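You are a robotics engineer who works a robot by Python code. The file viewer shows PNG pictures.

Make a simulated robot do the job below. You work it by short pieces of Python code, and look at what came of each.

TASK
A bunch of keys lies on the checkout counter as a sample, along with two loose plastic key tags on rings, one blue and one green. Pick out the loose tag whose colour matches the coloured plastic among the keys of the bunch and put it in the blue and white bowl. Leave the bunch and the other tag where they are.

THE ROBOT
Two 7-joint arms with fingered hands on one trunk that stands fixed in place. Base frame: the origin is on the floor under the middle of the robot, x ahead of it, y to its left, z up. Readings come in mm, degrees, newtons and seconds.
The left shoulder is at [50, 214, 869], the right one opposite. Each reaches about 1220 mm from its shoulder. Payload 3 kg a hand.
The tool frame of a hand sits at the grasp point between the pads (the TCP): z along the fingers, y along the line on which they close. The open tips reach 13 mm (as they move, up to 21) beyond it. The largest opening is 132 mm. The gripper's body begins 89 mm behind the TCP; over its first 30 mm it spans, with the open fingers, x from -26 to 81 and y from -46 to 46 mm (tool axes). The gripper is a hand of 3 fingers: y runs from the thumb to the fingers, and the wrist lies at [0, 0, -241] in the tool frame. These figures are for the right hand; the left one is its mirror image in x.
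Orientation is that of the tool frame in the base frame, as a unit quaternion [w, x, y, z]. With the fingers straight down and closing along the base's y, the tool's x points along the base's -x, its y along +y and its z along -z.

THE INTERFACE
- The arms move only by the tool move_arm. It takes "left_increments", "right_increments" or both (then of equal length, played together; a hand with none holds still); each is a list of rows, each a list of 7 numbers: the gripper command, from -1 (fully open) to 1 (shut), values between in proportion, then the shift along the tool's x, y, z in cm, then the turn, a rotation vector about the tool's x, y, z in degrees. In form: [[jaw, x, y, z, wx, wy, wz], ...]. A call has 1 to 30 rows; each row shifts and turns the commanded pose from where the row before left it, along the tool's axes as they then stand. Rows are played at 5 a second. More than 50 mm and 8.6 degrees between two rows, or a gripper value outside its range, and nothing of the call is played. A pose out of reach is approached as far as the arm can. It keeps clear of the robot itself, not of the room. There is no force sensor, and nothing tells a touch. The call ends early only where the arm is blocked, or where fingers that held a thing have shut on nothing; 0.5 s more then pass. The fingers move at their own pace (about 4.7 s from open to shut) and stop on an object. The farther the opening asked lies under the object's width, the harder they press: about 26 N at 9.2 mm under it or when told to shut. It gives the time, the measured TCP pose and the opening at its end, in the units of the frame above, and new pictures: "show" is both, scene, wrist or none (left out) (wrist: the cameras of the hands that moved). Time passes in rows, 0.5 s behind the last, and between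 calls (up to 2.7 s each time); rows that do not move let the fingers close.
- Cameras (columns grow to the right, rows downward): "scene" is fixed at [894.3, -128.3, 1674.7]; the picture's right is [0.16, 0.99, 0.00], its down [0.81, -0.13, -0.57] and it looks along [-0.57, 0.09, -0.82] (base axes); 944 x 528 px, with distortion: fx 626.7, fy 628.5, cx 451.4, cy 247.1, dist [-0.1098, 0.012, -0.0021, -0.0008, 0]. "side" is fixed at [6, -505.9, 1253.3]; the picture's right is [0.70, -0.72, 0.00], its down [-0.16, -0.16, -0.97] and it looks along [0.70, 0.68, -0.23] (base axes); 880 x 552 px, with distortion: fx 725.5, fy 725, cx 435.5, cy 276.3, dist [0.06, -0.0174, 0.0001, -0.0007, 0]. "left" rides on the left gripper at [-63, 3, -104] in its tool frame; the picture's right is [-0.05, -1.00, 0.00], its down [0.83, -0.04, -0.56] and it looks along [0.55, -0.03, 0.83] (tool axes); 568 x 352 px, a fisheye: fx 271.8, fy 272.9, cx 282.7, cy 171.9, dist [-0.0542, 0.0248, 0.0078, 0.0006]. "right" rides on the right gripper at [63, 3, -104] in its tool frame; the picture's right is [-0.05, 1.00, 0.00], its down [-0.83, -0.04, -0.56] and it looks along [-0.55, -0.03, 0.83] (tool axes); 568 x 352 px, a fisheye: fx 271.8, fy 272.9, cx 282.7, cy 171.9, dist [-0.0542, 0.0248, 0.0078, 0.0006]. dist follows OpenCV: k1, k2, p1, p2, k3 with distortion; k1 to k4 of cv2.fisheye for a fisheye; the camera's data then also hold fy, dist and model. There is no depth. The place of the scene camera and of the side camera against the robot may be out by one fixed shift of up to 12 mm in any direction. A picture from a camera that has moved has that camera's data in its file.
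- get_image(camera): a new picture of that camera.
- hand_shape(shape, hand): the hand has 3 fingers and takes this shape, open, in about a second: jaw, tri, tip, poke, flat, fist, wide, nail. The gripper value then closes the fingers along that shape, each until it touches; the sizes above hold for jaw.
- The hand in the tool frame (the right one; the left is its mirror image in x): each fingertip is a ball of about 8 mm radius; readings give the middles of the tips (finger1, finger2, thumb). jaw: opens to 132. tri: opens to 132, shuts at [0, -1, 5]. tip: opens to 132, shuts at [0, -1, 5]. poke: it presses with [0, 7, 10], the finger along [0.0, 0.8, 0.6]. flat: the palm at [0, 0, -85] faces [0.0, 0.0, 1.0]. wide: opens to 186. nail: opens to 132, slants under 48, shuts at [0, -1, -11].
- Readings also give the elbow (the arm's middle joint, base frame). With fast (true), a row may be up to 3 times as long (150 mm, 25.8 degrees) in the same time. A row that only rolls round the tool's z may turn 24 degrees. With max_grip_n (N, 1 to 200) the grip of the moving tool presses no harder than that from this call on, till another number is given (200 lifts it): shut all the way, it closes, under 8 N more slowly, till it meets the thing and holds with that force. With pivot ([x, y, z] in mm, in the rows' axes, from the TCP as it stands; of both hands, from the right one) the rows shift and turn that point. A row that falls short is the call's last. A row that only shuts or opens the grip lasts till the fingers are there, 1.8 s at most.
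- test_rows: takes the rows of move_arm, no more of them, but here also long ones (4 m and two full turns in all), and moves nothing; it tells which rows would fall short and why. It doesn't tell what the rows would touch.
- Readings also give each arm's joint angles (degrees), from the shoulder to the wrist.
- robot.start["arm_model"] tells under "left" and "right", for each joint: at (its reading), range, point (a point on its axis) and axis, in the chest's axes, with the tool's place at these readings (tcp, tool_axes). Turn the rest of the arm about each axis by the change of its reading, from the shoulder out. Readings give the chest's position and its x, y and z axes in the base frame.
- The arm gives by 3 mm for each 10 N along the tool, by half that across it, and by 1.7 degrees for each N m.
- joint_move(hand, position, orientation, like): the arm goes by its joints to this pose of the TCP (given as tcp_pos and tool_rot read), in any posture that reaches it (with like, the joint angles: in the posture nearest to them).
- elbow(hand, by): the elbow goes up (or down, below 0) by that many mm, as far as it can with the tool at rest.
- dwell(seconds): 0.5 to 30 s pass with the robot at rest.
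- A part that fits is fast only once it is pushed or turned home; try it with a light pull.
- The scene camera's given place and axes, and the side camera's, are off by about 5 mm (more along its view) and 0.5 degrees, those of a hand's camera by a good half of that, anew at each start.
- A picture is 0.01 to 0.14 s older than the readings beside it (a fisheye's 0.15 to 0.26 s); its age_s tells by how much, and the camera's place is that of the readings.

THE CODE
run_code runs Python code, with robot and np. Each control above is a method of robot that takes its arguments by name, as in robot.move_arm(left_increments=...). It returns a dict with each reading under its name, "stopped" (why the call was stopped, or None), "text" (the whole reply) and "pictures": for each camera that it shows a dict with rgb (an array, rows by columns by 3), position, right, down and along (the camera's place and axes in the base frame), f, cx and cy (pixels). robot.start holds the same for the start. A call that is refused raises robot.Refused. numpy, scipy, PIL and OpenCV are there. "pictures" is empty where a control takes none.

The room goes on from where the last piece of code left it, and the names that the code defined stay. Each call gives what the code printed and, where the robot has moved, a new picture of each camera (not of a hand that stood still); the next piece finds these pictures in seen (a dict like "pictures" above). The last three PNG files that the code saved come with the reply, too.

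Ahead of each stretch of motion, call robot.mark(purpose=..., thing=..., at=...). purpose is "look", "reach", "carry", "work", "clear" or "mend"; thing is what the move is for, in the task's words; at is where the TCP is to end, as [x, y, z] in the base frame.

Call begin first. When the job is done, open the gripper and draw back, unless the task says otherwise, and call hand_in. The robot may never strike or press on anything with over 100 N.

Request:
begin()

```text
The code runs in /workdir/runs/start0.
t: 0.0
left_tcp_pos: [407.2, 158.5, 1217.3]
left_tool_rot: [0.0, 0.026, 1.0, -0.001]
left_width: 132.0
left_shape: jaw
left_fingertips: [[-12.0, 74.5, 4.8], [12.3, 74.0, 4.9], [0.1, -75.5, 3.7]]
left_joint angles: [-9.2, -1.1, 0.2, 19.5, -0.4, 35.1, 96.2]
left_elbow: [158.3, 198.3, 1509.6]
right_tcp_pos: [454.9, -279.6, 1145.6]
right_tool_rot: [0.0, 0.026, 1.0, -0.001]
right_width: 131.9
right_shape: jaw
right_fingertips: [[11.7, 73.7, 4.7], [-11.7, 73.8, 5.0], [-0.2, -74.7, 4.5]]
right_joint angles: [10.3, 0.6, -0.9, 21.6, 1.7, 30.6, -97.2]
right_elbow: [214.1, -236.1, 1484.0]
chest position: [0.4, -0.4, 953.5]
chest axes: [[1.0, 0.0, 0.0], [0.0, 1.0, 0.0], [0.0, 0.0, 1.0]]
at 0 s; pictures: scene, right, left, side
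```

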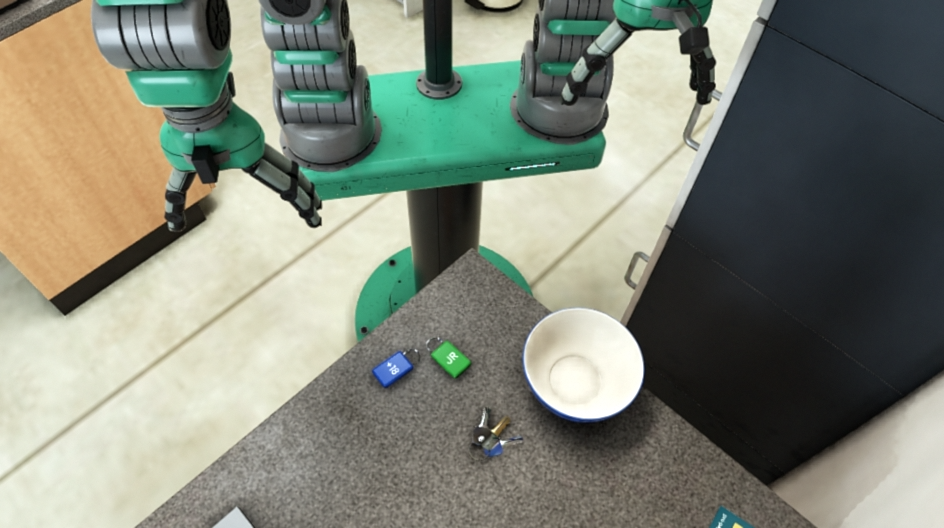

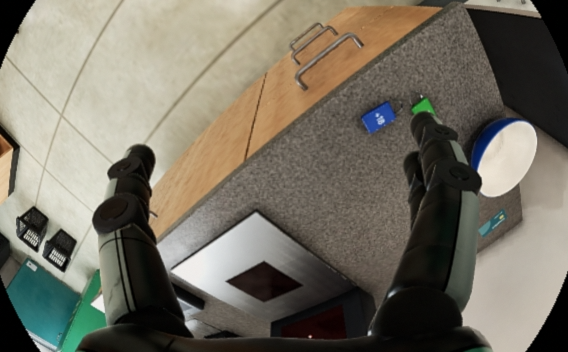

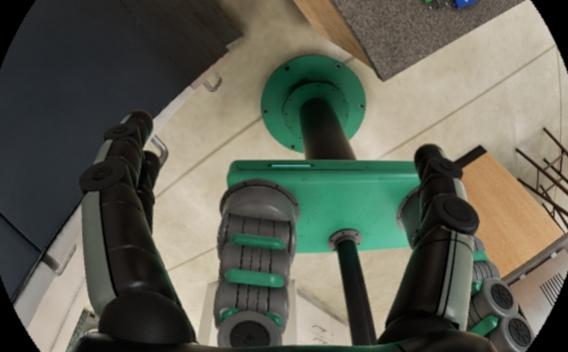

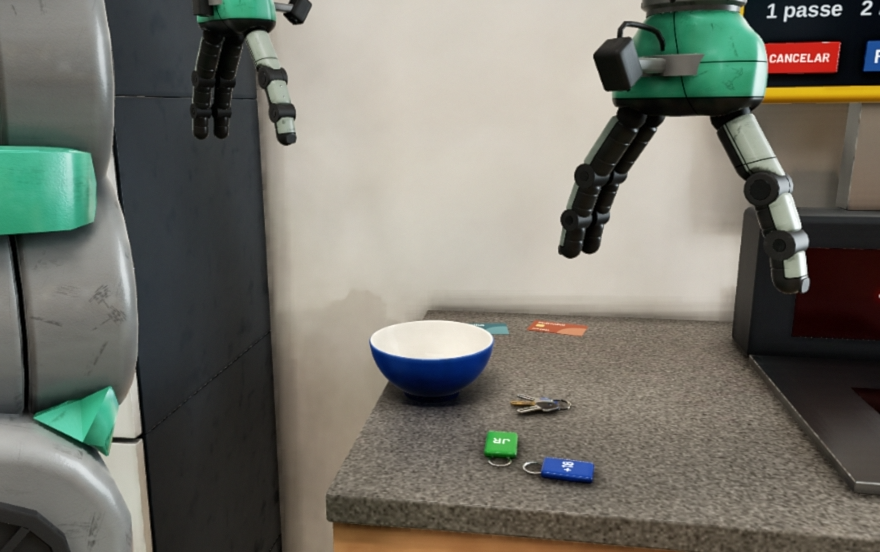

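```python
from PIL import Image
import cv2
P=robot.start['pictures']
print(robot.start.keys())
for k,v in P.items(): print(k,{a:b for a,b in v.items() if a!='rgb'})
def crop(p,box,s,name):
    im=Image.fromarray(np.asarray(p['rgb']).astype('uint8')).crop(box)
    im=im.resize((im.width*s,im.height*s),Image.BICUBIC); im.save(name)
crop(P['scene'],(455,395,545,475),10,'a.png')
crop(P['side'],(470,380,610,495),7,'b.png')
crop(P['scene'],(360,325,490,400),8,'c.png')
print(robot.start['arm_model'])
```

```text
dict_keys(['stopped', 'text', 't', 'left_tcp_pos', 'left_tool_rot', 'left_width', 'left_shape', 'left_fingertips', 'left_joint angles', 'left_elbow', 'right_tcp_pos', 'right_tool_rot', 'right_width', 'right_shape', 'right_fingertips', 'right_joint angles', 'right_elbow', 'chest position', 'chest axes', 'pictures', 'arm_model'])
scene {'position': array([ 894.3, -128.3, 1674.7]), 'right': array([0.1591, 0.9873, 0.    ]), 'down': array([ 0.8093, -0.1304, -0.5727]), 'along': array([-0.5654,  0.0911, -0.8198]), 'f': 626.7, 'cx': 451.4, 'cy': 247.1, 'fy': 628.5, 'dist': array([-0.1098,  0.012 , -0.0021, -0.0008,  0.    ]), 'model': 'radial', 'age_s': 0.099}
right {'position': array([ 392.2, -271.3, 1251.1]), 'right': array([ 1.038e-01,  9.946e-01, -9.000e-04]), 'down': array([ 0.8272, -0.0859,  0.5553]), 'along': array([ 0.5522, -0.0584, -0.8317]), 'f': 271.8, 'cx': 282.7, 'cy': 171.9, 'fy': 272.9, 'dist': array([-0.0542,  0.0248,  0.0078,  0.0006]), 'model': 'fisheye', 'age_s': 0.254}
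left {'position': array([ 469. ,  156.3, 1321.8]), 'right': array([-0.0012, -1.    , -0.0014]), 'down': array([-8.309e-01,  3.000e-04,  5.564e-01]), 'along': array([-0.5564,  0.0018, -0.8309]), 'f': 271.8, 'cx': 282.7, 'cy': 171.9, 'fy': 272.9, 'dist': array([-0.0542,  0.0248,  0.0078,  0.0006]), 'model': 'fisheye', 'age_s': 0.188}
side {'position': array([   6. , -505.9, 1253.3]), 'right': array([ 0.6955, -0.7185,  0.    ]), 'down': array([-0.1649, -0.1596, -0.9733]), 'along': array([ 0.6993,  0.677 , -0.2295]), 'f': 725.5, 'cx': 435.5, 'cy': 276.3, 'fy': 725.0, 'dist': array([ 0.06  , -0.0174,  0.0001, -0.0007,  0.    ]), 'model': 'radial', 'age_s': 0.067}
{'left': {'at': [-9.24, -1.11, 0.2, 19.49, -0.43, 35.13, 96.19], 'range': [[-141.0, 141.0], [-24.0, 37.0], [-36.0, 36.0], [-17.0, 37.0], [-164.0, 164.0], [-39.0, 39.0], [-172.0, 172.0]], 'point': [[50.0, 213.7, -85.0], [45.7, 214.5, 151.4], [37.0, 216.1, 302.7], [158.8, 198.1, 556.0], [230.9, 186.5, 576.0], [406.6, 158.2, 505.8], [406.6, 158.2, 445.8]], 'axis': [[0.0, 0.0, 1.0], [0.4817, 2.9611, 0.0], [-1.9707, 0.3206, -0.1159], [0.6438, 3.9477, -0.0285], [-0.952, 0.1533, -0.265], [0.477, 2.9618, 0.0002], [0.0003, -0.0001, 1.0]], 'slides': [False, False, False, False, False, False, False], 'tcp': [406.5, 158.2, 264.4], 'tool_axes': [[-0.9987, 0.0517, 0.0003], [0.0517, 0.9987, 0.0001], [-0.0003, 0.0001, -1.0]]}, 'right': {'at': [10.29, 0.65, -0.86, 21.58, 1.71, 30.57, -97.23], 'range': [[-141.0, 141.0], [-24.0, 37.0], [-36.0, 36.0], [-17.0, 37.0], [-164.0, 164.0], [-39.0, 39.0], [-172.0, 172.0]], 'point': [[50.0, -213.8, -85.0], [52.5, -214.2, 151.5], [57.8, -214.0, 302.9], [212.6, -235.0, 531.4], [287.1, -248.4, 533.7], [454.7, -278.5, 433.9], [454.7, -278.5, 373.9]], 'axis': [[0.0, 0.0, -1.0], [0.5361, 2.9517, 0.0],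 [1.9667, -0.3572, -0.0677], [0.7105, 3.9346, -0.1195], [0.9838, -0.1767, 0.0301], [0.5305, 2.9527, -0.0003], [0.0002, -0.0001, -1.0]], 'slides': [False, False, False, False, False, False, False], 'tcp': [454.8, -278.6, 192.6], 'tool_axes': [[-0.9987, 0.0516, -0.0002], [0.0516, 0.9987, -0.0001], [0.0002, -0.0001, -1.0]]}}
at 0 s; pictures: a.png, b.png, c.png
```

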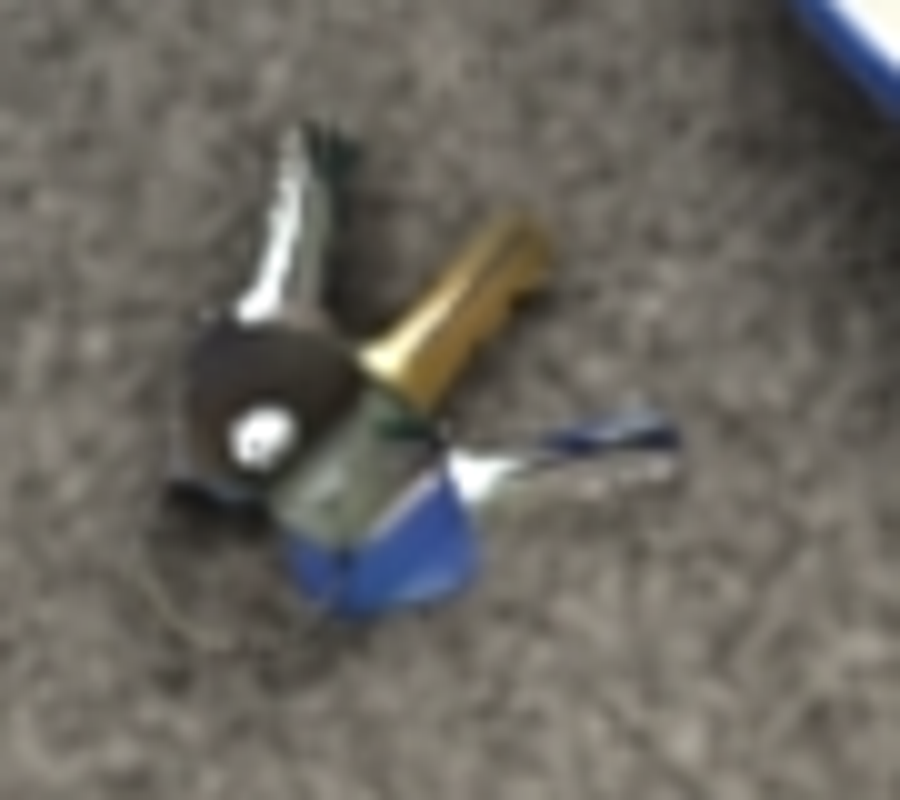

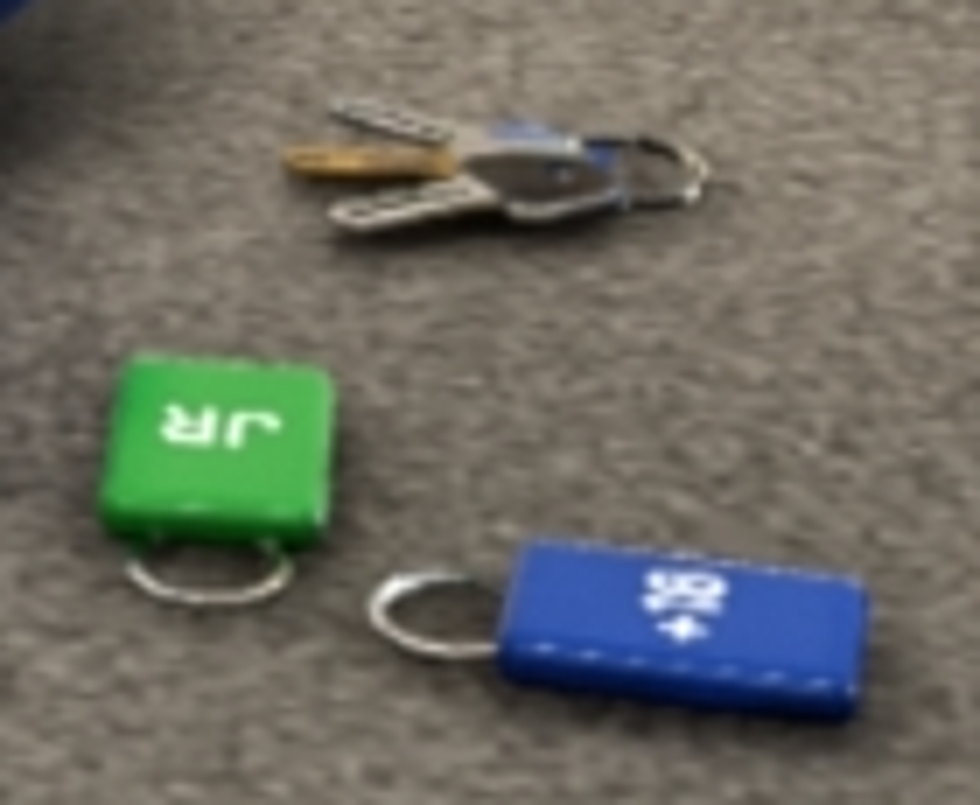

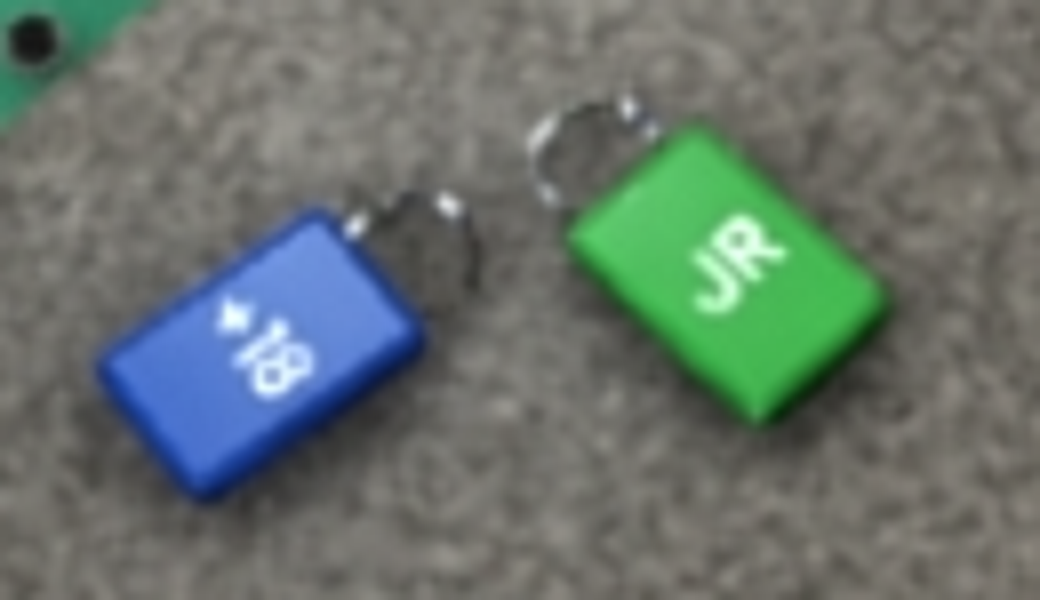

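```python
def K(p): return np.array([[p['f'],0,p['cx']],[0,p['fy'],p['cy']],[0,0,1.]])
def Rm(p): return np.stack([p['right'],p['down'],p['along']],1)
def ray(p,uv):
    pt=np.array(uv,float).reshape(1,1,2)
    if p['model']=='fisheye': n=cv2.fisheye.undistortPoints(pt,K(p),np.array(p['dist'],float))
    else: n=cv2.undistortPoints(pt,K(p),np.array(p['dist'],float))
    d=Rm(p)@np.array([*n.ravel(),1]); return np.array(p['position'],float),d/np.linalg.norm(d)
def proj(p,X):
    X=np.atleast_2d(X).astype(float); c=((X-p['position'])@Rm(p)).reshape(-1,1,3)
    if p['model']=='fisheye': u,_=cv2.fisheye.projectPoints(c,np.zeros(3),np.zeros(3),K(p),np.array(p['dist'],float))
    else: u,_=cv2.projectPoints(c,np.zeros(3),np.zeros(3),K(p),np.array(p['dist'],float))
    return u.reshape(-1,2)
def tri(rs):
    A=np.zeros((3,3));b=np.zeros(3)
    for o,d in rs:
        M=np.eye(3)-np.outer(d,d);A+=M;b+=M@o
    X=np.linalg.solve(A,b)
    return X,[round(float(np.linalg.norm(np.cross(X-o,d))),1) for o,d in rs]
def onz(p,uv,z):
    o,d=ray(p,uv); return o+d*(z-o[2])/d[2]
def px(box,s,u,v): return (box[0]+(u+.5)/s-.5, box[1]+(v+.5)/s-.5)
np.set_printoptions(precision=1,suppress=True)
S=lambda u,v: px((360,325),8,u,v); D=lambda u,v: px((470,380),7,u,v)
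pairs={'plus':(S(235,315),D(682,628)),'JR':(S(738,265),D(218,425)),'b_ringnear':(S(318,208),D(503,642)),'b_ringfar':(S(422,322),D(527,543)),'b_endfar':(S(200,485),D(868,580)),'b_endnear':(S(102,365),D(858,688))}
for k,(a,b) in pairs.items(): print(k,tri([ray(P['scene'],a),ray(P['side'],b)]))
print('corner',tri([ray(P['scene'],(473,249)),ray(P['side'],(327,494))]))
crop(P['right'],(350,80,450,145),10,'a.png')
crop(P['scene'],(510,295,660,435),6,'b.png')
crop(P['side'],(360,310,505,415),7,'c.png')
```

```text
plus (array([ 544. , -156. ,  917.6]), [1.6, 1.6])
JR (array([548. , -72.9, 917.5]), [1.3, 1.3])
b_ringnear (array([ 526.1, -140. ,  916.3]), [1.2, 1.2])
b_ringfar (array([ 550. , -126.1,  917.2]), [1.9, 1.9])
b_endfar (array([ 573.1, -165.6,  917.6]), [2.6, 2.6])
b_endnear (array([ 549.1, -179.3,  916. ]), [2.5, 2.5])
corner (array([372.4, -11.9, 905. ]), [0.6, 0.6])
at 0 s; pictures: a.png, b.png, c.png
```

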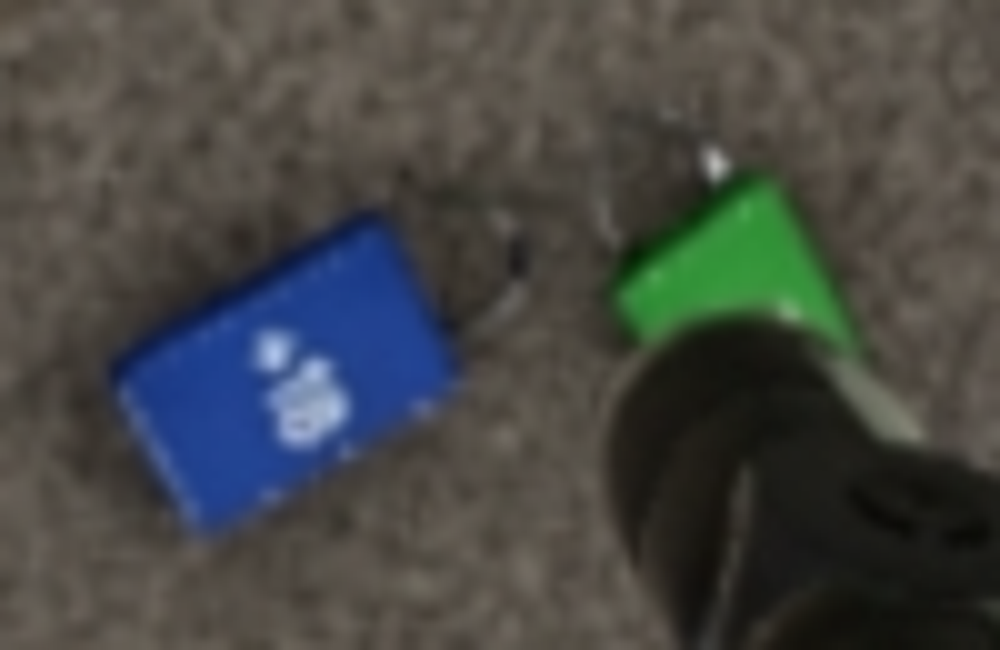

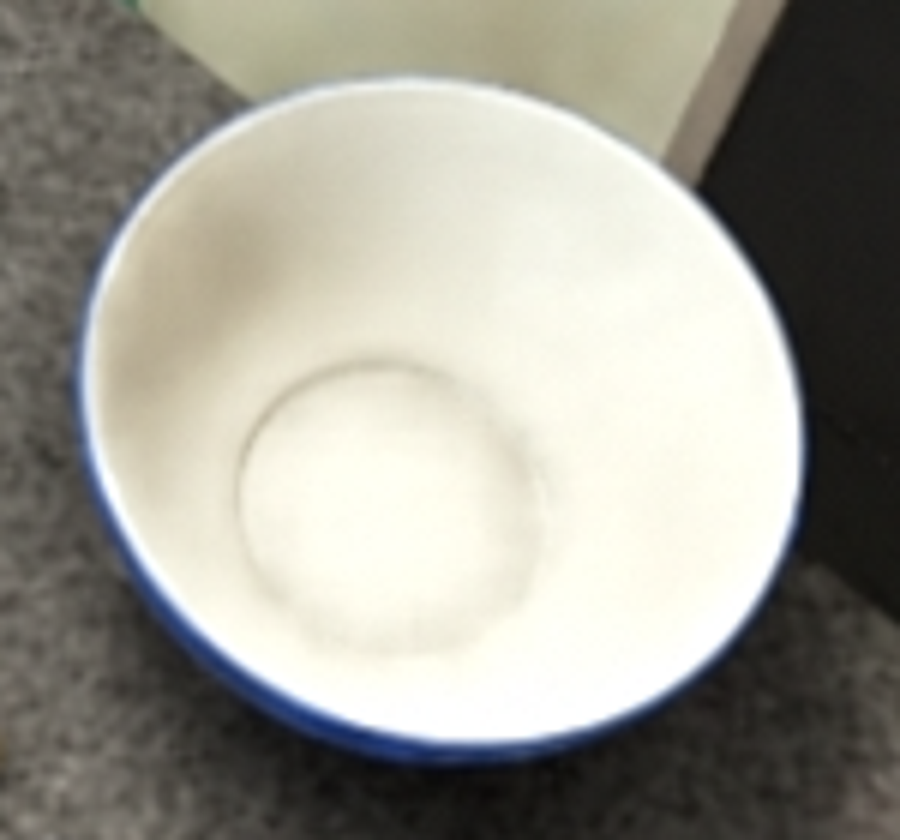

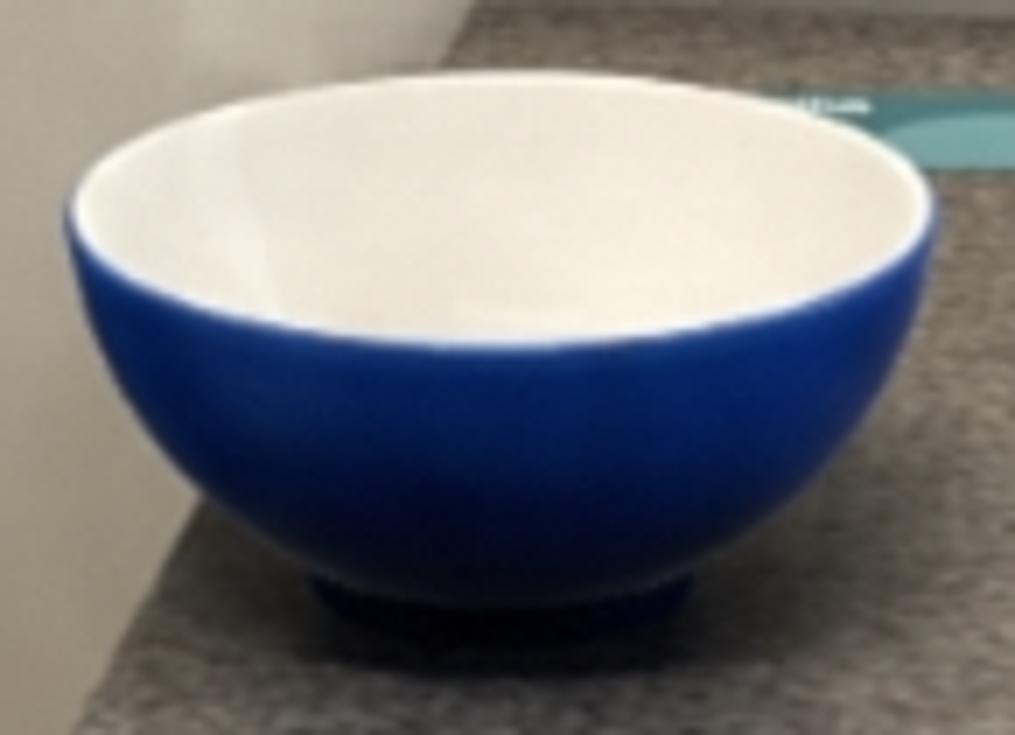

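```python
from scipy.spatial.transform import Rotation as Rot
from scipy.optimize import least_squares
def Rq(q): return Rot.from_quat([q[1],q[2],q[3],q[0]])
Rr=lambda u,v: px((350,80),10,u,v)
rp={'plus':Rr(272,352),'b_ringnear':Rr(385,228),'b_ringfar':Rr(462,378),'b_endfar':Rr(203,540),'b_endnear':Rr(114,385)}
for k,c in rp.items():
    a,b=pairs[k]
    print(k,tri([ray(P['scene'],a),ray(P['side'],b),ray(P['right'],c)]),tri([ray(P['scene'],a),ray(P['right'],c)]),tri([ray(P['side'],b),ray(P['right'],c)]))
B1=[px((510,295),6,*u) for u in [(410,76),(250,108),(130,210),(82,360),(110,510),(200,640),(330,720),(470,745),(620,715),(740,615),(803,450),(775,300),(700,190),(560,100)]]
B2=[px((360,310),7,*u) for u in [(72,210),(150,135),(300,88),(500,70),(700,85),(860,135),(932,205),(860,283),(700,328),(500,346),(300,330),(150,285)]]
def res(x):
    return [np.linalg.norm(onz(P[c],u,x[2])[:2]-x[:2])-x[3] for c,B in(('scene',B1),('side',B2)) for u in B]
r=least_squares(res,[600,90,980,80]);print('bowl',r.x,r.fun)
for z in (910,920,930): print(z,onz(P['scene'],px((510,295),6,388,507),z), onz(P['scene'],px((510,295),6,238,490),z))
st=robot.start
ims=[]
for c in ('scene','side'):
    row=[]
    for h in('right','left'):
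        T=Rq(st[h+'_tool_rot']).apply(st[h+'_fingertips'])+st[h+'_tcp_pos']
        U=proj(P[c],T)
        for idx in ([0,1],[2]):
            m=U[idx].mean(0); x0,y0=int(m[0]-30),int(m[1]-35)
            im=cv2.resize(np.asarray(P[c]['rgb']).astype('uint8')[y0:y0+60,x0:x0+60],None,fx=6,fy=6,interpolation=cv2.INTER_CUBIC)
            for i in idx:
                rad=8*P[c]['f']/((T[i]-P[c]['position'])@P[c]['along'])
                cv2.circle(im,(int((U[i,0]-x0+.5)*6),int((U[i,1]-y0+.5)*6)),int(rad*6),(255,0,0),1)
            row.append(im); print(c,h,idx,x0,y0)
    ims.append(np.hstack(row))
Image.fromarray(np.vstack(ims)).save('a.png')
```

```text
plus (array([ 540.1, -156.2,  915.7]), [2.4, 4.7, 5.2]) (array([ 538.1, -154.2,  907.7]), [0.9, 0.9]) (array([ 532.2, -161.8,  924.4]), [3.1, 3.1])
b_ringnear (array([ 522.3, -140. ,  914.7]), [2.3, 4.3, 5.1]) (array([ 520.3, -137.9,  907.1]), [1.4, 1.4]) (array([ 515.3, -145.5,  922.9]), [3.0, 3.0])
b_ringfar (array([ 545.9, -126.2,  915.1]), [2.6, 5.0, 5.5]) (array([ 543.8, -123.6,  907. ]), [0.9, 0.9]) (array([ 537. , -133.4,  924.8]), [3.2, 3.2])
b_endfar (array([ 569.1, -165.5,  915.3]), [2.6, 5.6, 5.5]) (array([ 567.2, -163.2,  907.5]), [0.6, 0.6]) (array([ 560.5, -171.3,  924.2]), [4.0, 4.0])
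b_endnear (array([ 544.9, -179.3,  913.9]), [2.7, 5.5, 5.6]) (array([ 542.8, -177.1,  905.6]), [0.7, 0.7]) (array([ 537.2, -184.5,  922.5]), [4.0, 4.0])
bowl [604.6  80.5 979.4  74.2] [-1.1 -0.6 -0.7 -1.  -0.6  0.5  0.5 -0.1 -0.5 -1.8 -0.9  0.1  0.8  0.5
 -0.  -1.3  0.7  1.9  1.5 -1.  -0.2  0.2  0.4  1.7  1.2 -0.3]
910 [600.3  82.1 910. ] [590.8  50.6 910. ]
920 [604.1  79.4 920. ] [594.8  48.3 920. ]
930 [608.   76.6 930. ] [598.8  45.9 930. ]
scene right [0, 1] 286 178
scene right [2] 151 190
scene left [0, 1] 670 56
scene left [2] 541 63
side right [0, 1] 537 224
side right [2] 740 260
side left [0, 1] 175 107
side left [2] 249 112
at 0 s; pictures: a.png
```

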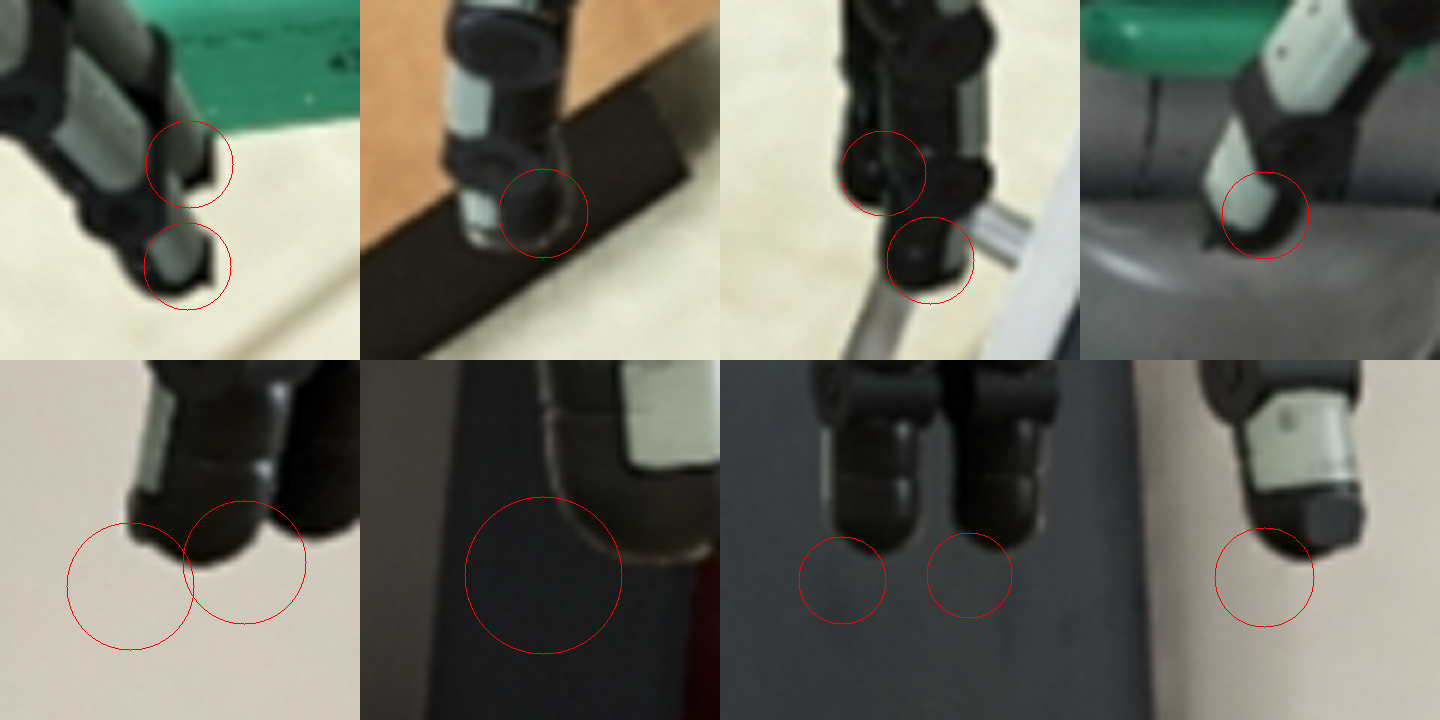

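```python
tips={h:Rq(st[h+'_tool_rot']).apply(st[h+'_fingertips'])+st[h+'_tcp_pos'] for h in('right','left')}
obs=[('scene','right',(286,178),(172,153)),('scene','right',(286,178),(168,256)),('scene','right',(151,190),(158,205)),
('scene','left',(670,56),(160,167)),('scene','left',(670,56),(202,252)),('scene','left',(541,63),(180,210)),
('side','right',(537,224),(197,145)),('side','right',(537,224),(316,120)),('side','right',(740,260),(288,120)),
('side','left',(175,107),(156,152)),('side','left',(175,107),(282,149)),('side','left',(249,112),(225,148))]
known=[]
for c,h,b,u in obs:
    uv=np.array(px(b,6,*u)); U=proj(P[c],tips[h])
    off=np.array([10,-13]) if c=='side' else np.array([-2,-1])
    i=np.argmin(np.linalg.norm(U+off-uv,axis=1)); known.append((c,tips[h][i],uv)); print(c,h,i)
feat={k:{'scene':a,'side':b} for k,(a,b) in pairs.items()}
for k,c in rp.items(): feat[k]['right']=c
feat['corner']={'scene':(473,249),'side':(327,494),'left':(383,80),'right':(462,3)}
cams=['scene','side','right','left']
def adj(p,x):
    q=dict(p); R=Rot.from_rotvec(np.radians(x[3:6])).as_matrix()@Rm(p)
    q['position']=p['position']+x[:3]; q['right'],q['down'],q['along']=R.T; return q
names=list(feat)
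def unpack(x):
    C={}
    for i,c in enumerate(cams):
        d=x[3+6*i:9+6*i].copy()
        if i<2: d[:3]+=x[:3]
        C[c]=adj(P[c],d)
    return C,x[27:].reshape(-1,3)
def res(x):
    C,X=unpack(x); r=list(x[:3]/6)
    for i in range(4):
        s=1 if i<2 else .55
        r+=list(x[3+6*i:6+6*i]/(3.5*s))+list(x[6+6*i:9+6*i]/(.35*s))
    for c,T,uv in known: r+=list((proj(C[c],T)[0]-uv)/1.0)
    for k,Xk in zip(names,X):
        for c,uv in feat[k].items(): r+=list((proj(C[c],Xk)[0]-uv)/(1.5 if k=='corner' else .8))
    return np.array(r)
x0=np.r_[np.zeros(27),np.concatenate([tri([ray(P[c],u) for c,u in feat[k].items()])[0] for k in names])]
r=least_squares(res,x0); C,X=unpack(r.x)
print(r.x[:3],r.x[3:27].reshape(4,6),r.cost)
sd=np.sqrt(np.diag(np.linalg.inv(r.jac.T@r.jac)))[27:].reshape(-1,3)
for k,a,s in zip(names,X,sd): print(k,a,s)
def resb(x):
    return [np.linalg.norm(onz(C[c],u,x[2])[:2]-x[:2])-x[3] for c,B in(('scene',B1),('side',B2)) for u in B]
rb=least_squares(resb,[600,90,980,80]);print('bowl',rb.x,rb.fun)
# thickness of the tag
for u in [(680,660),(680,703)]:
    o,d=ray(C['side'],D(*u)); M=(X[2]+X[5])/2
    print(o+d*np.linalg.norm((M-o)[:2])/np.linalg.norm(d[:2]))
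```

```text
scene right 0
scene right 1
scene right 2
scene left 1
scene left 0
scene left 2
side right 0
side right 1
side right 2
side left 1
side left 0
side left 2
[-0.5  4.3 -5.3] [[ 0.3 -1.2  1.1  0.1  0.1  0.1]
 [-0.5  2.7 -2.9 -0.1  0.3  0.2]
 [ 0.4  0.7  0.3  0.  -0.   0. ]
 [-0.4  0.6 -0.1  0.   0.  -0. ]] 5.28678769732415
plus [ 538.8 -151.5  907.2] [1.2 0.9 1.5]
JR [542.6 -68.1 906.7] [1.2 1.  1.5]
b_ringnear [ 520.8 -135.3  906. ] [1.2 0.9 1.4]
b_ringfar [ 544.6 -121.4  906.6] [1.2 0.9 1.5]
b_endfar [ 568.1 -161.1  906.9] [1.2 0.9 1.5]
b_endnear [ 543.8 -175.   905.6] [1.2 0.8 1.5]
corner [366.5  -8.4 895.9] [1.4 1.6 1.7]
bowl [599.5  86.6 967.6  74.3] [-0.6  0.1  0.3  0.1  0.6  1.8  1.8  1.   0.4 -1.2 -0.5  0.4  1.1  0.9
  0.3 -1.   0.2  0.6 -0.2 -2.3 -1.2 -0.9 -1.1  0.1  0.  -0.7]
[ 532.4 -155.2  906.5]
[ 532.5 -155.4  900.3]
at 0 s; pictures: none, as the robot has not moved
```

```python
def Rdown(a):
    a=np.radians(a); y=np.array([np.cos(a),np.sin(a),0]); z=np.array([0,0,-1.]); return Rot.from_matrix(np.stack([np.cross(y,z),y,z],1))
def rows_from(p0,R0,poses):
    out=[];p=np.array(p0,float);R=R0
    for g,q,Q in poses:
        out.append([float(g),*(R.inv().apply(np.array(q)-p)/10).tolist(),*np.degrees((R.inv()*Q).as_rotvec()).tolist()]); p=np.array(q,float);R=Q
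    return out
def ease(n): 
    t=np.arange(1,n+1)/n; return t*t*(3-2*t)
def bez(pts,s):
    pts=[np.array(p,float) for p in pts]
    while len(pts)>1: pts=[a+(b-a)*s for a,b in zip(pts,pts[1:])]
    return pts[0]
def slerp(R0,R1,s): return R0*Rot.from_rotvec((R0.inv()*R1).as_rotvec()*s)
jaw=lambda w: 1-2*w/132
p0=np.array(st['right_tcp_pos']);R0=Rq(st['right_tool_rot'])
Rg=Rdown(30.2); hov=np.array([544.3,-148.2,958])
poses=[(jaw(44),bez([p0,hov+[0,0,80],hov],s),slerp(R0,Rg,s)) for s in ease(15)]
rows1=rows_from(p0,R0,poses)
print(np.array(rows1))
print(robot.test_rows(right_increments=rows1)['text'])
for a in (30.2,58):
    more=poses+[(.3,[544,-148,916],Rg),(.5,[544,-148,990],Rg),(.5,[570,-40,1020],Rdown((a+30)/2)),(.5,[600,86,1015],Rdown(a)),(.5,[600,86,930],Rdown(a)),(.3,[600,86,1060],Rdown(a))]
    print(robot.test_rows(right_increments=rows_from(p0,R0,more))['text'])
```

```text
[[ 0.3 -0.2  0.3  0.3 -0.   0.   0.7]
 [ 0.3 -0.6  1.   0.8 -0.   0.   2. ]
 [ 0.3 -0.8  1.4  1.2 -0.   0.   3.1]
 [ 0.3 -0.8  1.8  1.5 -0.   0.   4.1]
 [ 0.3 -0.8  1.9  1.7 -0.   0.   4.8]
 [ 0.3 -0.6  2.   1.8 -0.   0.   5.3]
 [ 0.3 -0.4  1.8  1.9 -0.   0.   5.6]
 [ 0.3 -0.2  1.6  1.9 -0.   0.   5.7]
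 [ 0.3  0.   1.3  1.8 -0.   0.   5.6]
 [ 0.3  0.1  0.9  1.6 -0.   0.   5.3]
 [ 0.3  0.1  0.6  1.4 -0.   0.   4.8]
 [ 0.3  0.1  0.3  1.2 -0.   0.   4.1]
 [ 0.3  0.   0.1  0.9 -0.   0.   3.1]
 [ 0.3  0.   0.   0.6 -0.   0.   2. ]
 [ 0.3  0.   0.   0.2 -0.   0.   0.7]]
every row is in reach
right fingertips at the last pose, as now bent (base frame): [[602.0, -99.0, 954.0], [614.0, -120.0, 954.0], [479.0, -185.0, 955.0]]
every row is in reach
right fingertips at the last pose, as now bent (base frame): [[658.0, 135.0, 1057.0], [670.0, 114.0, 1057.0], [535.0, 50.0, 1057.0]]
every row is in reach
right fingertips at the last pose, as now bent (base frame): [[629.0, 156.0, 1057.0], [649.0, 144.0, 1057.0], [560.0, 24.0, 1057.0]]
at 0 s; pictures: scene, side
```

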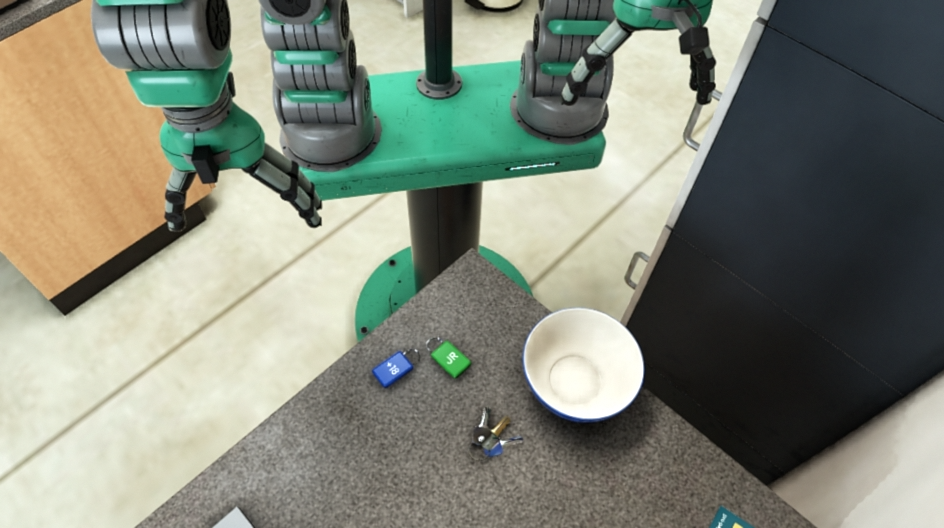

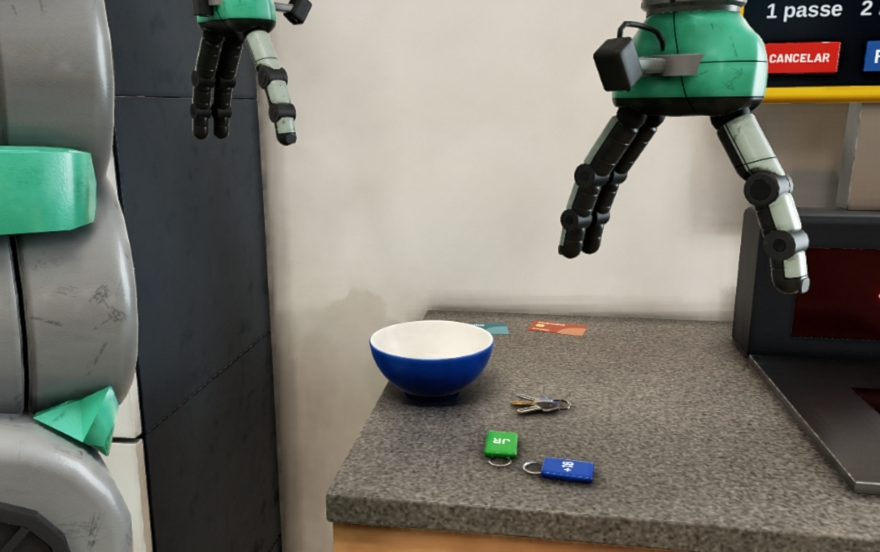

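```python
robot.mark(purpose="reach",thing="blue key tag",at=hov.tolist())
r1=robot.move_arm(right_increments=rows1,show="both")
print(r1['text'])
```

```text
t: 3.4
left_tcp_pos: [407.2, 158.5, 1217.3]
left_tool_rot: [0.0, 0.026, 1.0, -0.001]
left_width: 132.0
left_shape: jaw
left_fingertips: [[-12.0, 74.5, 4.8], [12.3, 74.0, 4.9], [0.1, -75.5, 3.7]]
left_joint angles: [-9.2, -1.1, 0.2, 19.5, -0.4, 35.1, 96.2]
left_elbow: [158.3, 198.3, 1509.6]
right_tcp_pos: [543.9, -148.1, 959.1]
right_tool_rot: [-0.003, 0.496, 0.868, 0.002]
right_width: 44.4
right_shape: jaw
right_fingertips: [[12.0, 30.3, 4.6], [-11.9, 29.9, 4.9], [0.0, -31.1, 4.4]]
right_joint angles: [5.3, 5.7, -14.6, 24.3, 30.7, 22.3, -39.7]
right_elbow: [337.4, -114.7, 1378.7]
right joints allow a turn about the tool's z of: [220.0, -170.0]
chest position: [0.4, -0.4, 953.5]
chest axes: [[1.0, 0.0, 0.0], [0.0, 1.0, 0.0], [0.0, 0.0, 1.0]]
at 3 s; pictures: scene, right, side
```

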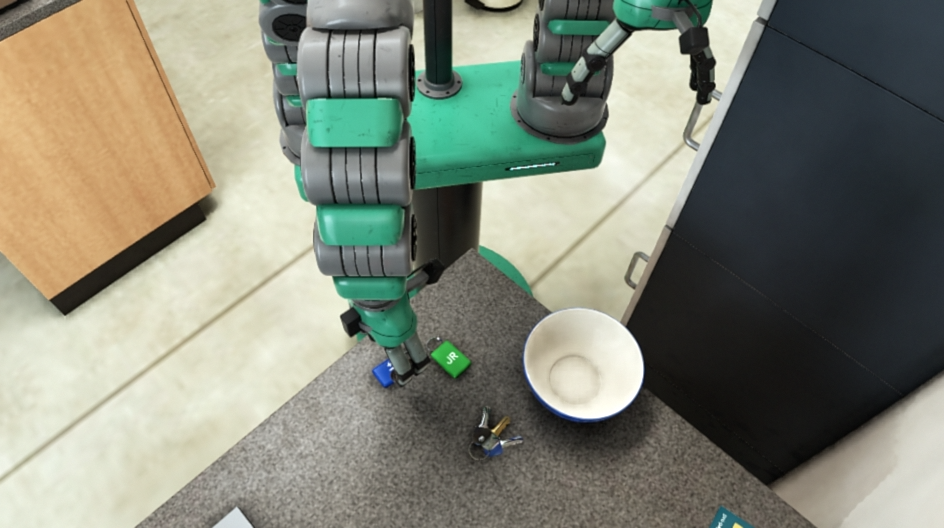

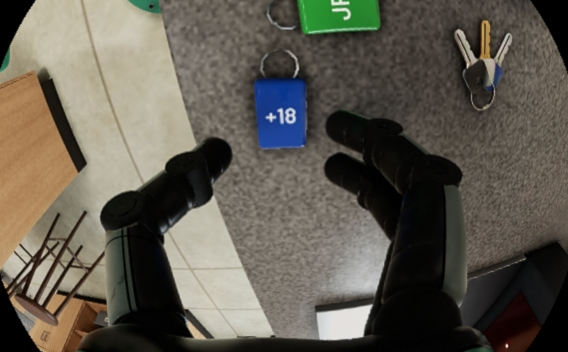

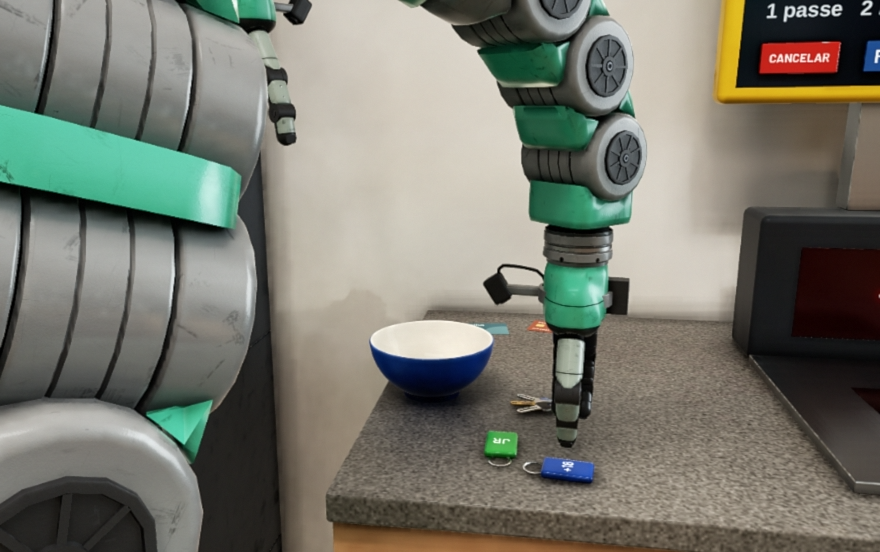

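```python
H={c:robot.get_image(camera=c)['pictures'][c] for c in('right','side','scene')}
print({a:b for a,b in H['right'].items() if a!='rgb'})
crop(H['right'],(190,35,380,205),6,'a.png')
crop(H['side'],(515,395,615,495),10,'b.png')
crop(H['right'],(440,10,530,120),8,'c.png')
```

```text
{'position': array([ 515.8,  -89.8, 1063.9]), 'right': array([0.9, 0.5, 0. ]), 'down': array([ 0.4, -0.7,  0.5]), 'along': array([ 0.3, -0.5, -0.8]), 'f': 271.8, 'cx': 282.7, 'cy': 171.9, 'fy': 272.9, 'dist': array([-0.1,  0. ,  0. ,  0. ]), 'model': 'fisheye', 'age_s': 0.241}
at 3 s; pictures: a.png, b.png, c.png
```

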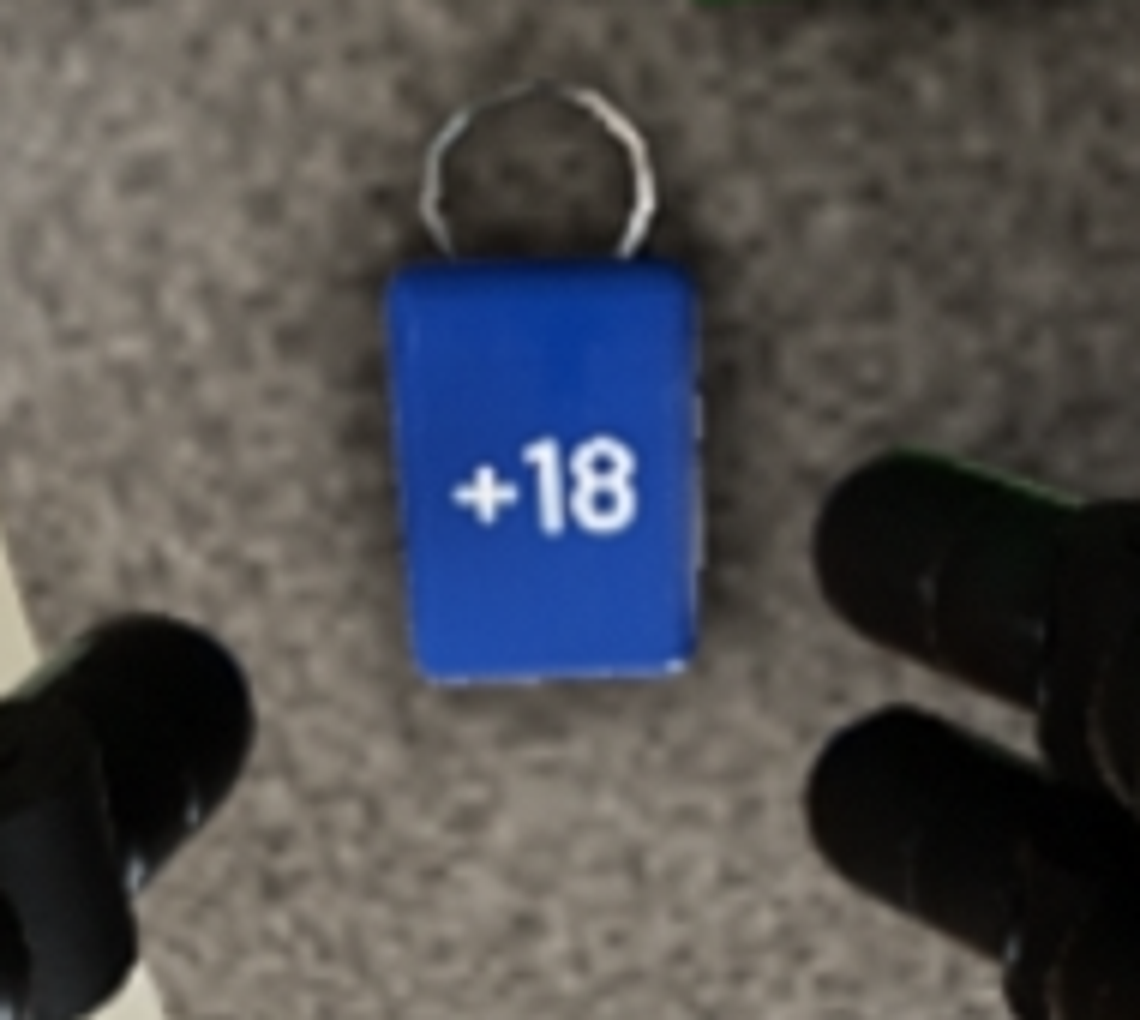

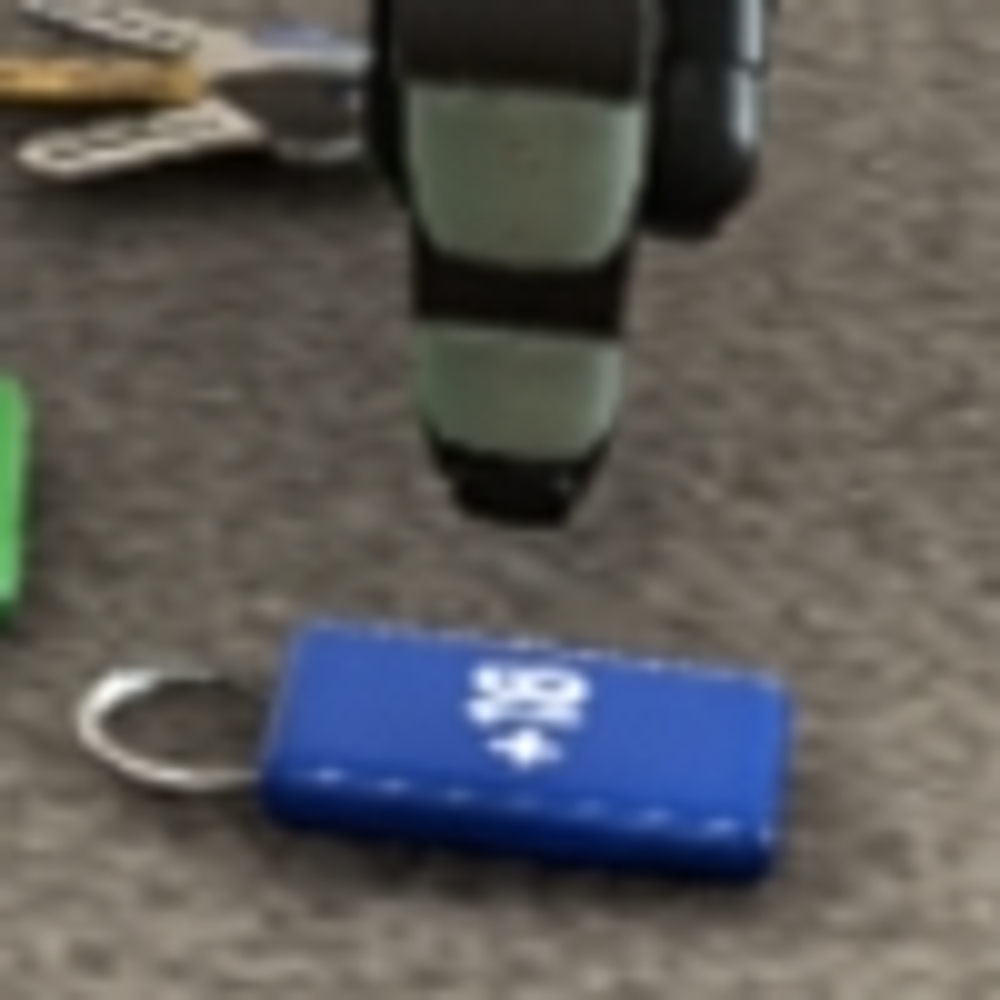

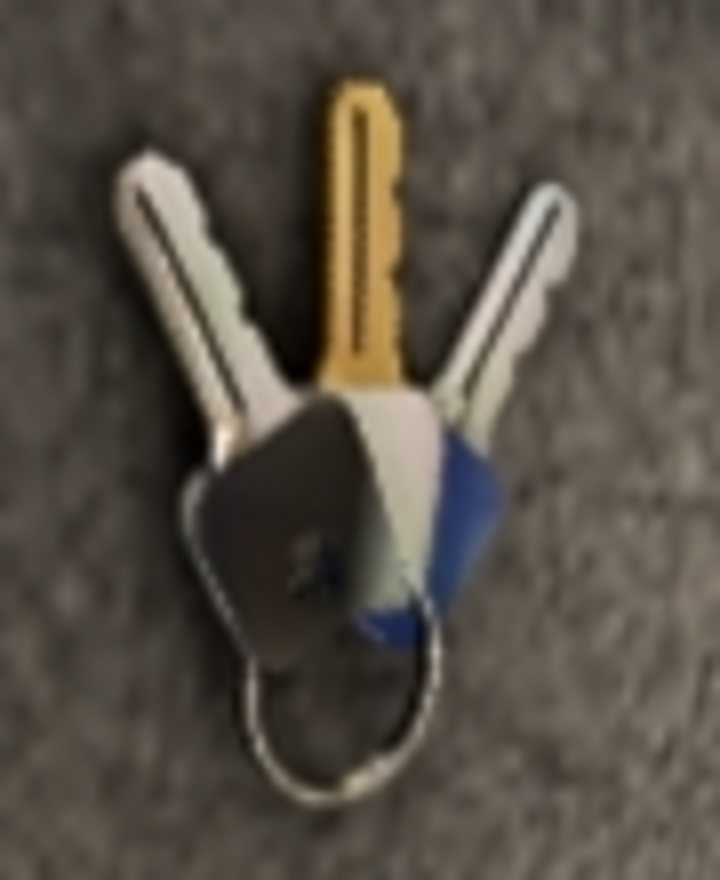

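```python
A=lambda u,v: px((190,35),6,u,v)
P2=dict(P); P2['r2']=H['right']
T1=Rq(r1['right_tool_rot']).apply(r1['right_fingertips'])+r1['right_tcp_pos']
print((proj(H['right'],T1)-[190,35]+.5)*6, (proj(C['side'],T1)-[515,395]+.5)*10)
known2=known+[('r2',T1[0],np.array(A(918,553))),('r2',T1[1],np.array(A(900,800))),('r2',T1[2],np.array(A(150,715))),('side',T1[2],np.array(px((515,395),10,520,412))),('side',T1[1],np.array(px((515,395),10,682,153)))]
f2={k:dict(v) for k,v in feat.items()}
f2['plus']['r2']=A(485,494);f2['b_ringnear']['r2']=A(392,290);f2['b_ringfar']['r2']=A(695,285);f2['b_endfar']['r2']=A(692,672);f2['b_endnear']['r2']=A(420,682)
f2['gold']={'scene':px((455,395),10,528,225),'side':D(285,160),'r2':px((440,10),8,362,85)}
names2=list(f2)
def adjc(p,x):
    q=dict(p); R=Rm(p)@Rot.from_rotvec(np.radians(x[3:6])).as_matrix()
    q['position']=p['position']+Rm(p)@x[:3]; q['right'],q['down'],q['along']=R.T; return q
def unpack2(x):
    C={}
    for i,c in enumerate(cams):
        d=x[3+6*i:9+6*i].copy()
        if i<2: d[:3]+=x[:3]; C[c]=adj(P[c],d)
        else: C[c]=adjc(P[c],d)
    C['r2']=adjc(H['right'],x[15:21])
    C['right']=adjc(C['right'],x[27:33])
    return C,x[33:].reshape(-1,3)
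def res2(x):
    C,X=unpack2(x); r=list(x[:3]/6)+list(x[27:30]/.6)+list(x[30:33]/.15)
    for i in range(4):
        s=1 if i<2 else .55
        r+=list(x[3+6*i:6+6*i]/(3.5*s))+list(x[6+6*i:9+6*i]/(.35*s))
    for c,T,uv in known2: r+=list((proj(C[c],T)[0]-uv)/1.0)
    for k,Xk in zip(names2,X):
        for c,uv in f2[k].items(): r+=list((proj(C[c],Xk)[0]-uv)/(1.5 if k=='corner' else .35 if k=='plus' else .9))
    return np.array(r)
x0=np.r_[np.zeros(33),np.concatenate([tri([ray(P2[c],u) for c,u in f2[k].items()])[0] for k in names2])]
rr=least_squares(res2,x0); C2,X2=unpack2(rr.x)
print(rr.x[:3],rr.x[3:33].reshape(5,6),rr.cost)
sd=np.sqrt(np.diag(np.linalg.inv(rr.jac.T@rr.jac)))[33:].reshape(-1,3)
Rn=Rq(r1['right_tool_rot']);pn=np.array(r1['right_tcp_pos'])
for k,a,s in zip(names2,X2,sd): print(k,a,s,Rn.inv().apply(a-pn))
cen=X2[2:6].mean(0); L=(X2[4]+X2[5]-X2[2]-X2[3])/2; print(cen,np.degrees(np.arctan2(L[1],L[0]))+90,np.linalg.norm(L))
print('width',np.linalg.norm(onz(C2['r2'],A(398,480),903)-onz(C2['r2'],A(705,480),903)))
print('tool axes',Rn.as_matrix().round(4).tolist(),T1)
```

```text
[[923.9 592.1]
 [900.1 851.9]
 [145.2 765.4]] [[441.1 111.6]
 [690.3 142.1]
 [524.8 396.6]]
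[-0.5  4.8 -6.1] [[ 0.3 -0.8  2.2  0.   0.1  0.2]
 [-0.5  2.5 -4.3 -0.1  0.   0.1]
 [-0.2  3.7 -1.2  0.   0.1 -0. ]
 [-0.4  0.1  0.2 -0.  -0.  -0. ]
 [ 0.2 -0.3 -0.1  0.1  0.1 -0. ]] 16.919443287165
plus [ 539.6 -151.6  908.3] [0.4 0.3 0.6] [-1.2 -5.5 50.8]
JR [543.4 -68.3 907.8] [1.1 1.  1.2] [68.6 40.  51.8]
b_ringnear [ 521.3 -135.9  907.5] [0.6 0.5 1. ] [ 21.6 -13.3  51.7]
b_ringfar [ 547.1 -121.4  907.7] [0.6 0.5 1. ] [21.  16.3 51.5]
b_endfar [ 569.4 -160.6  907.6] [0.6 0.5 1. ] [-24.1  15.6  51.4]
b_endnear [ 543.8 -175.5  907.1] [0.6 0.6 0.9] [-23.9 -14.   51.9]
corner [367.2  -8.7 896.6] [1.2 1.5 1.6] [209.3 -81.5  63.9]
gold [633.3 -10.1 903.9] [0.9 0.9 1.2] [ 73.2 147.   55.8]
[ 545.4 -148.4  907.5] 29.63384400526482 45.29187156420186
width 33.04715866957659
tool axes [[-0.5077, 0.8615, -0.0032], [0.8615, 0.5077, 0.0065], [0.0072, 0.0005, -1.0]] [[ 563.9 -122.3  954.6]
 [ 575.7 -143.1  954.1]
 [ 517.1 -163.9  954.7]]
at 3 s; pictures: none, as the robot has not moved
```

```python
from scipy.ndimage import gaussian_filter as gf
def ortho(cam,img,c,z,half=22,st_=.5):
    g=np.arange(-half,half,st_); xx,yy=np.meshgrid(g+c[0],g+c[1])
    U=proj(cam,np.c_[xx.ravel(),yy.ravel(),np.full(xx.size,z)]).astype('float32')
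    o=cv2.remap(np.asarray(img).astype('float32').mean(2),U[:,0].reshape(xx.shape),U[:,1].reshape(xx.shape),cv2.INTER_CUBIC)
    o=gf(o,1.5)-gf(o,8); return (o-o.mean())/o.std()
zs=np.arange(890,915,.5)
for c,half in(((545,-148),9),((590,-125),18),((510,-175),14),((575,-200),16),((495,-125),14)):
    for nm in('scene','side'):
        sc=[(ortho(C2['r2'],H['right']['rgb'],c,z,half)*ortho(C2[nm],P[nm]['rgb'],c,z,half)).mean() for z in zs]
        print(c,nm,zs[np.argmax(sc)],round(float(max(sc)),2))
```

```text
(545, -148) scene 907.5 0.95
(545, -148) side 908.5 0.9
(590, -125) scene 899.5 0.27
(590, -125) side 900.5 0.38
(510, -175) scene 900.0 0.64
(510, -175) side 900.0 0.62
(575, -200) scene 899.5 0.97
(575, -200) side 900.5 0.88
(495, -125) scene 900.0 0.93
(495, -125) side 900.0 0.91
at 3 s; pictures: none, as the robot has not moved
```

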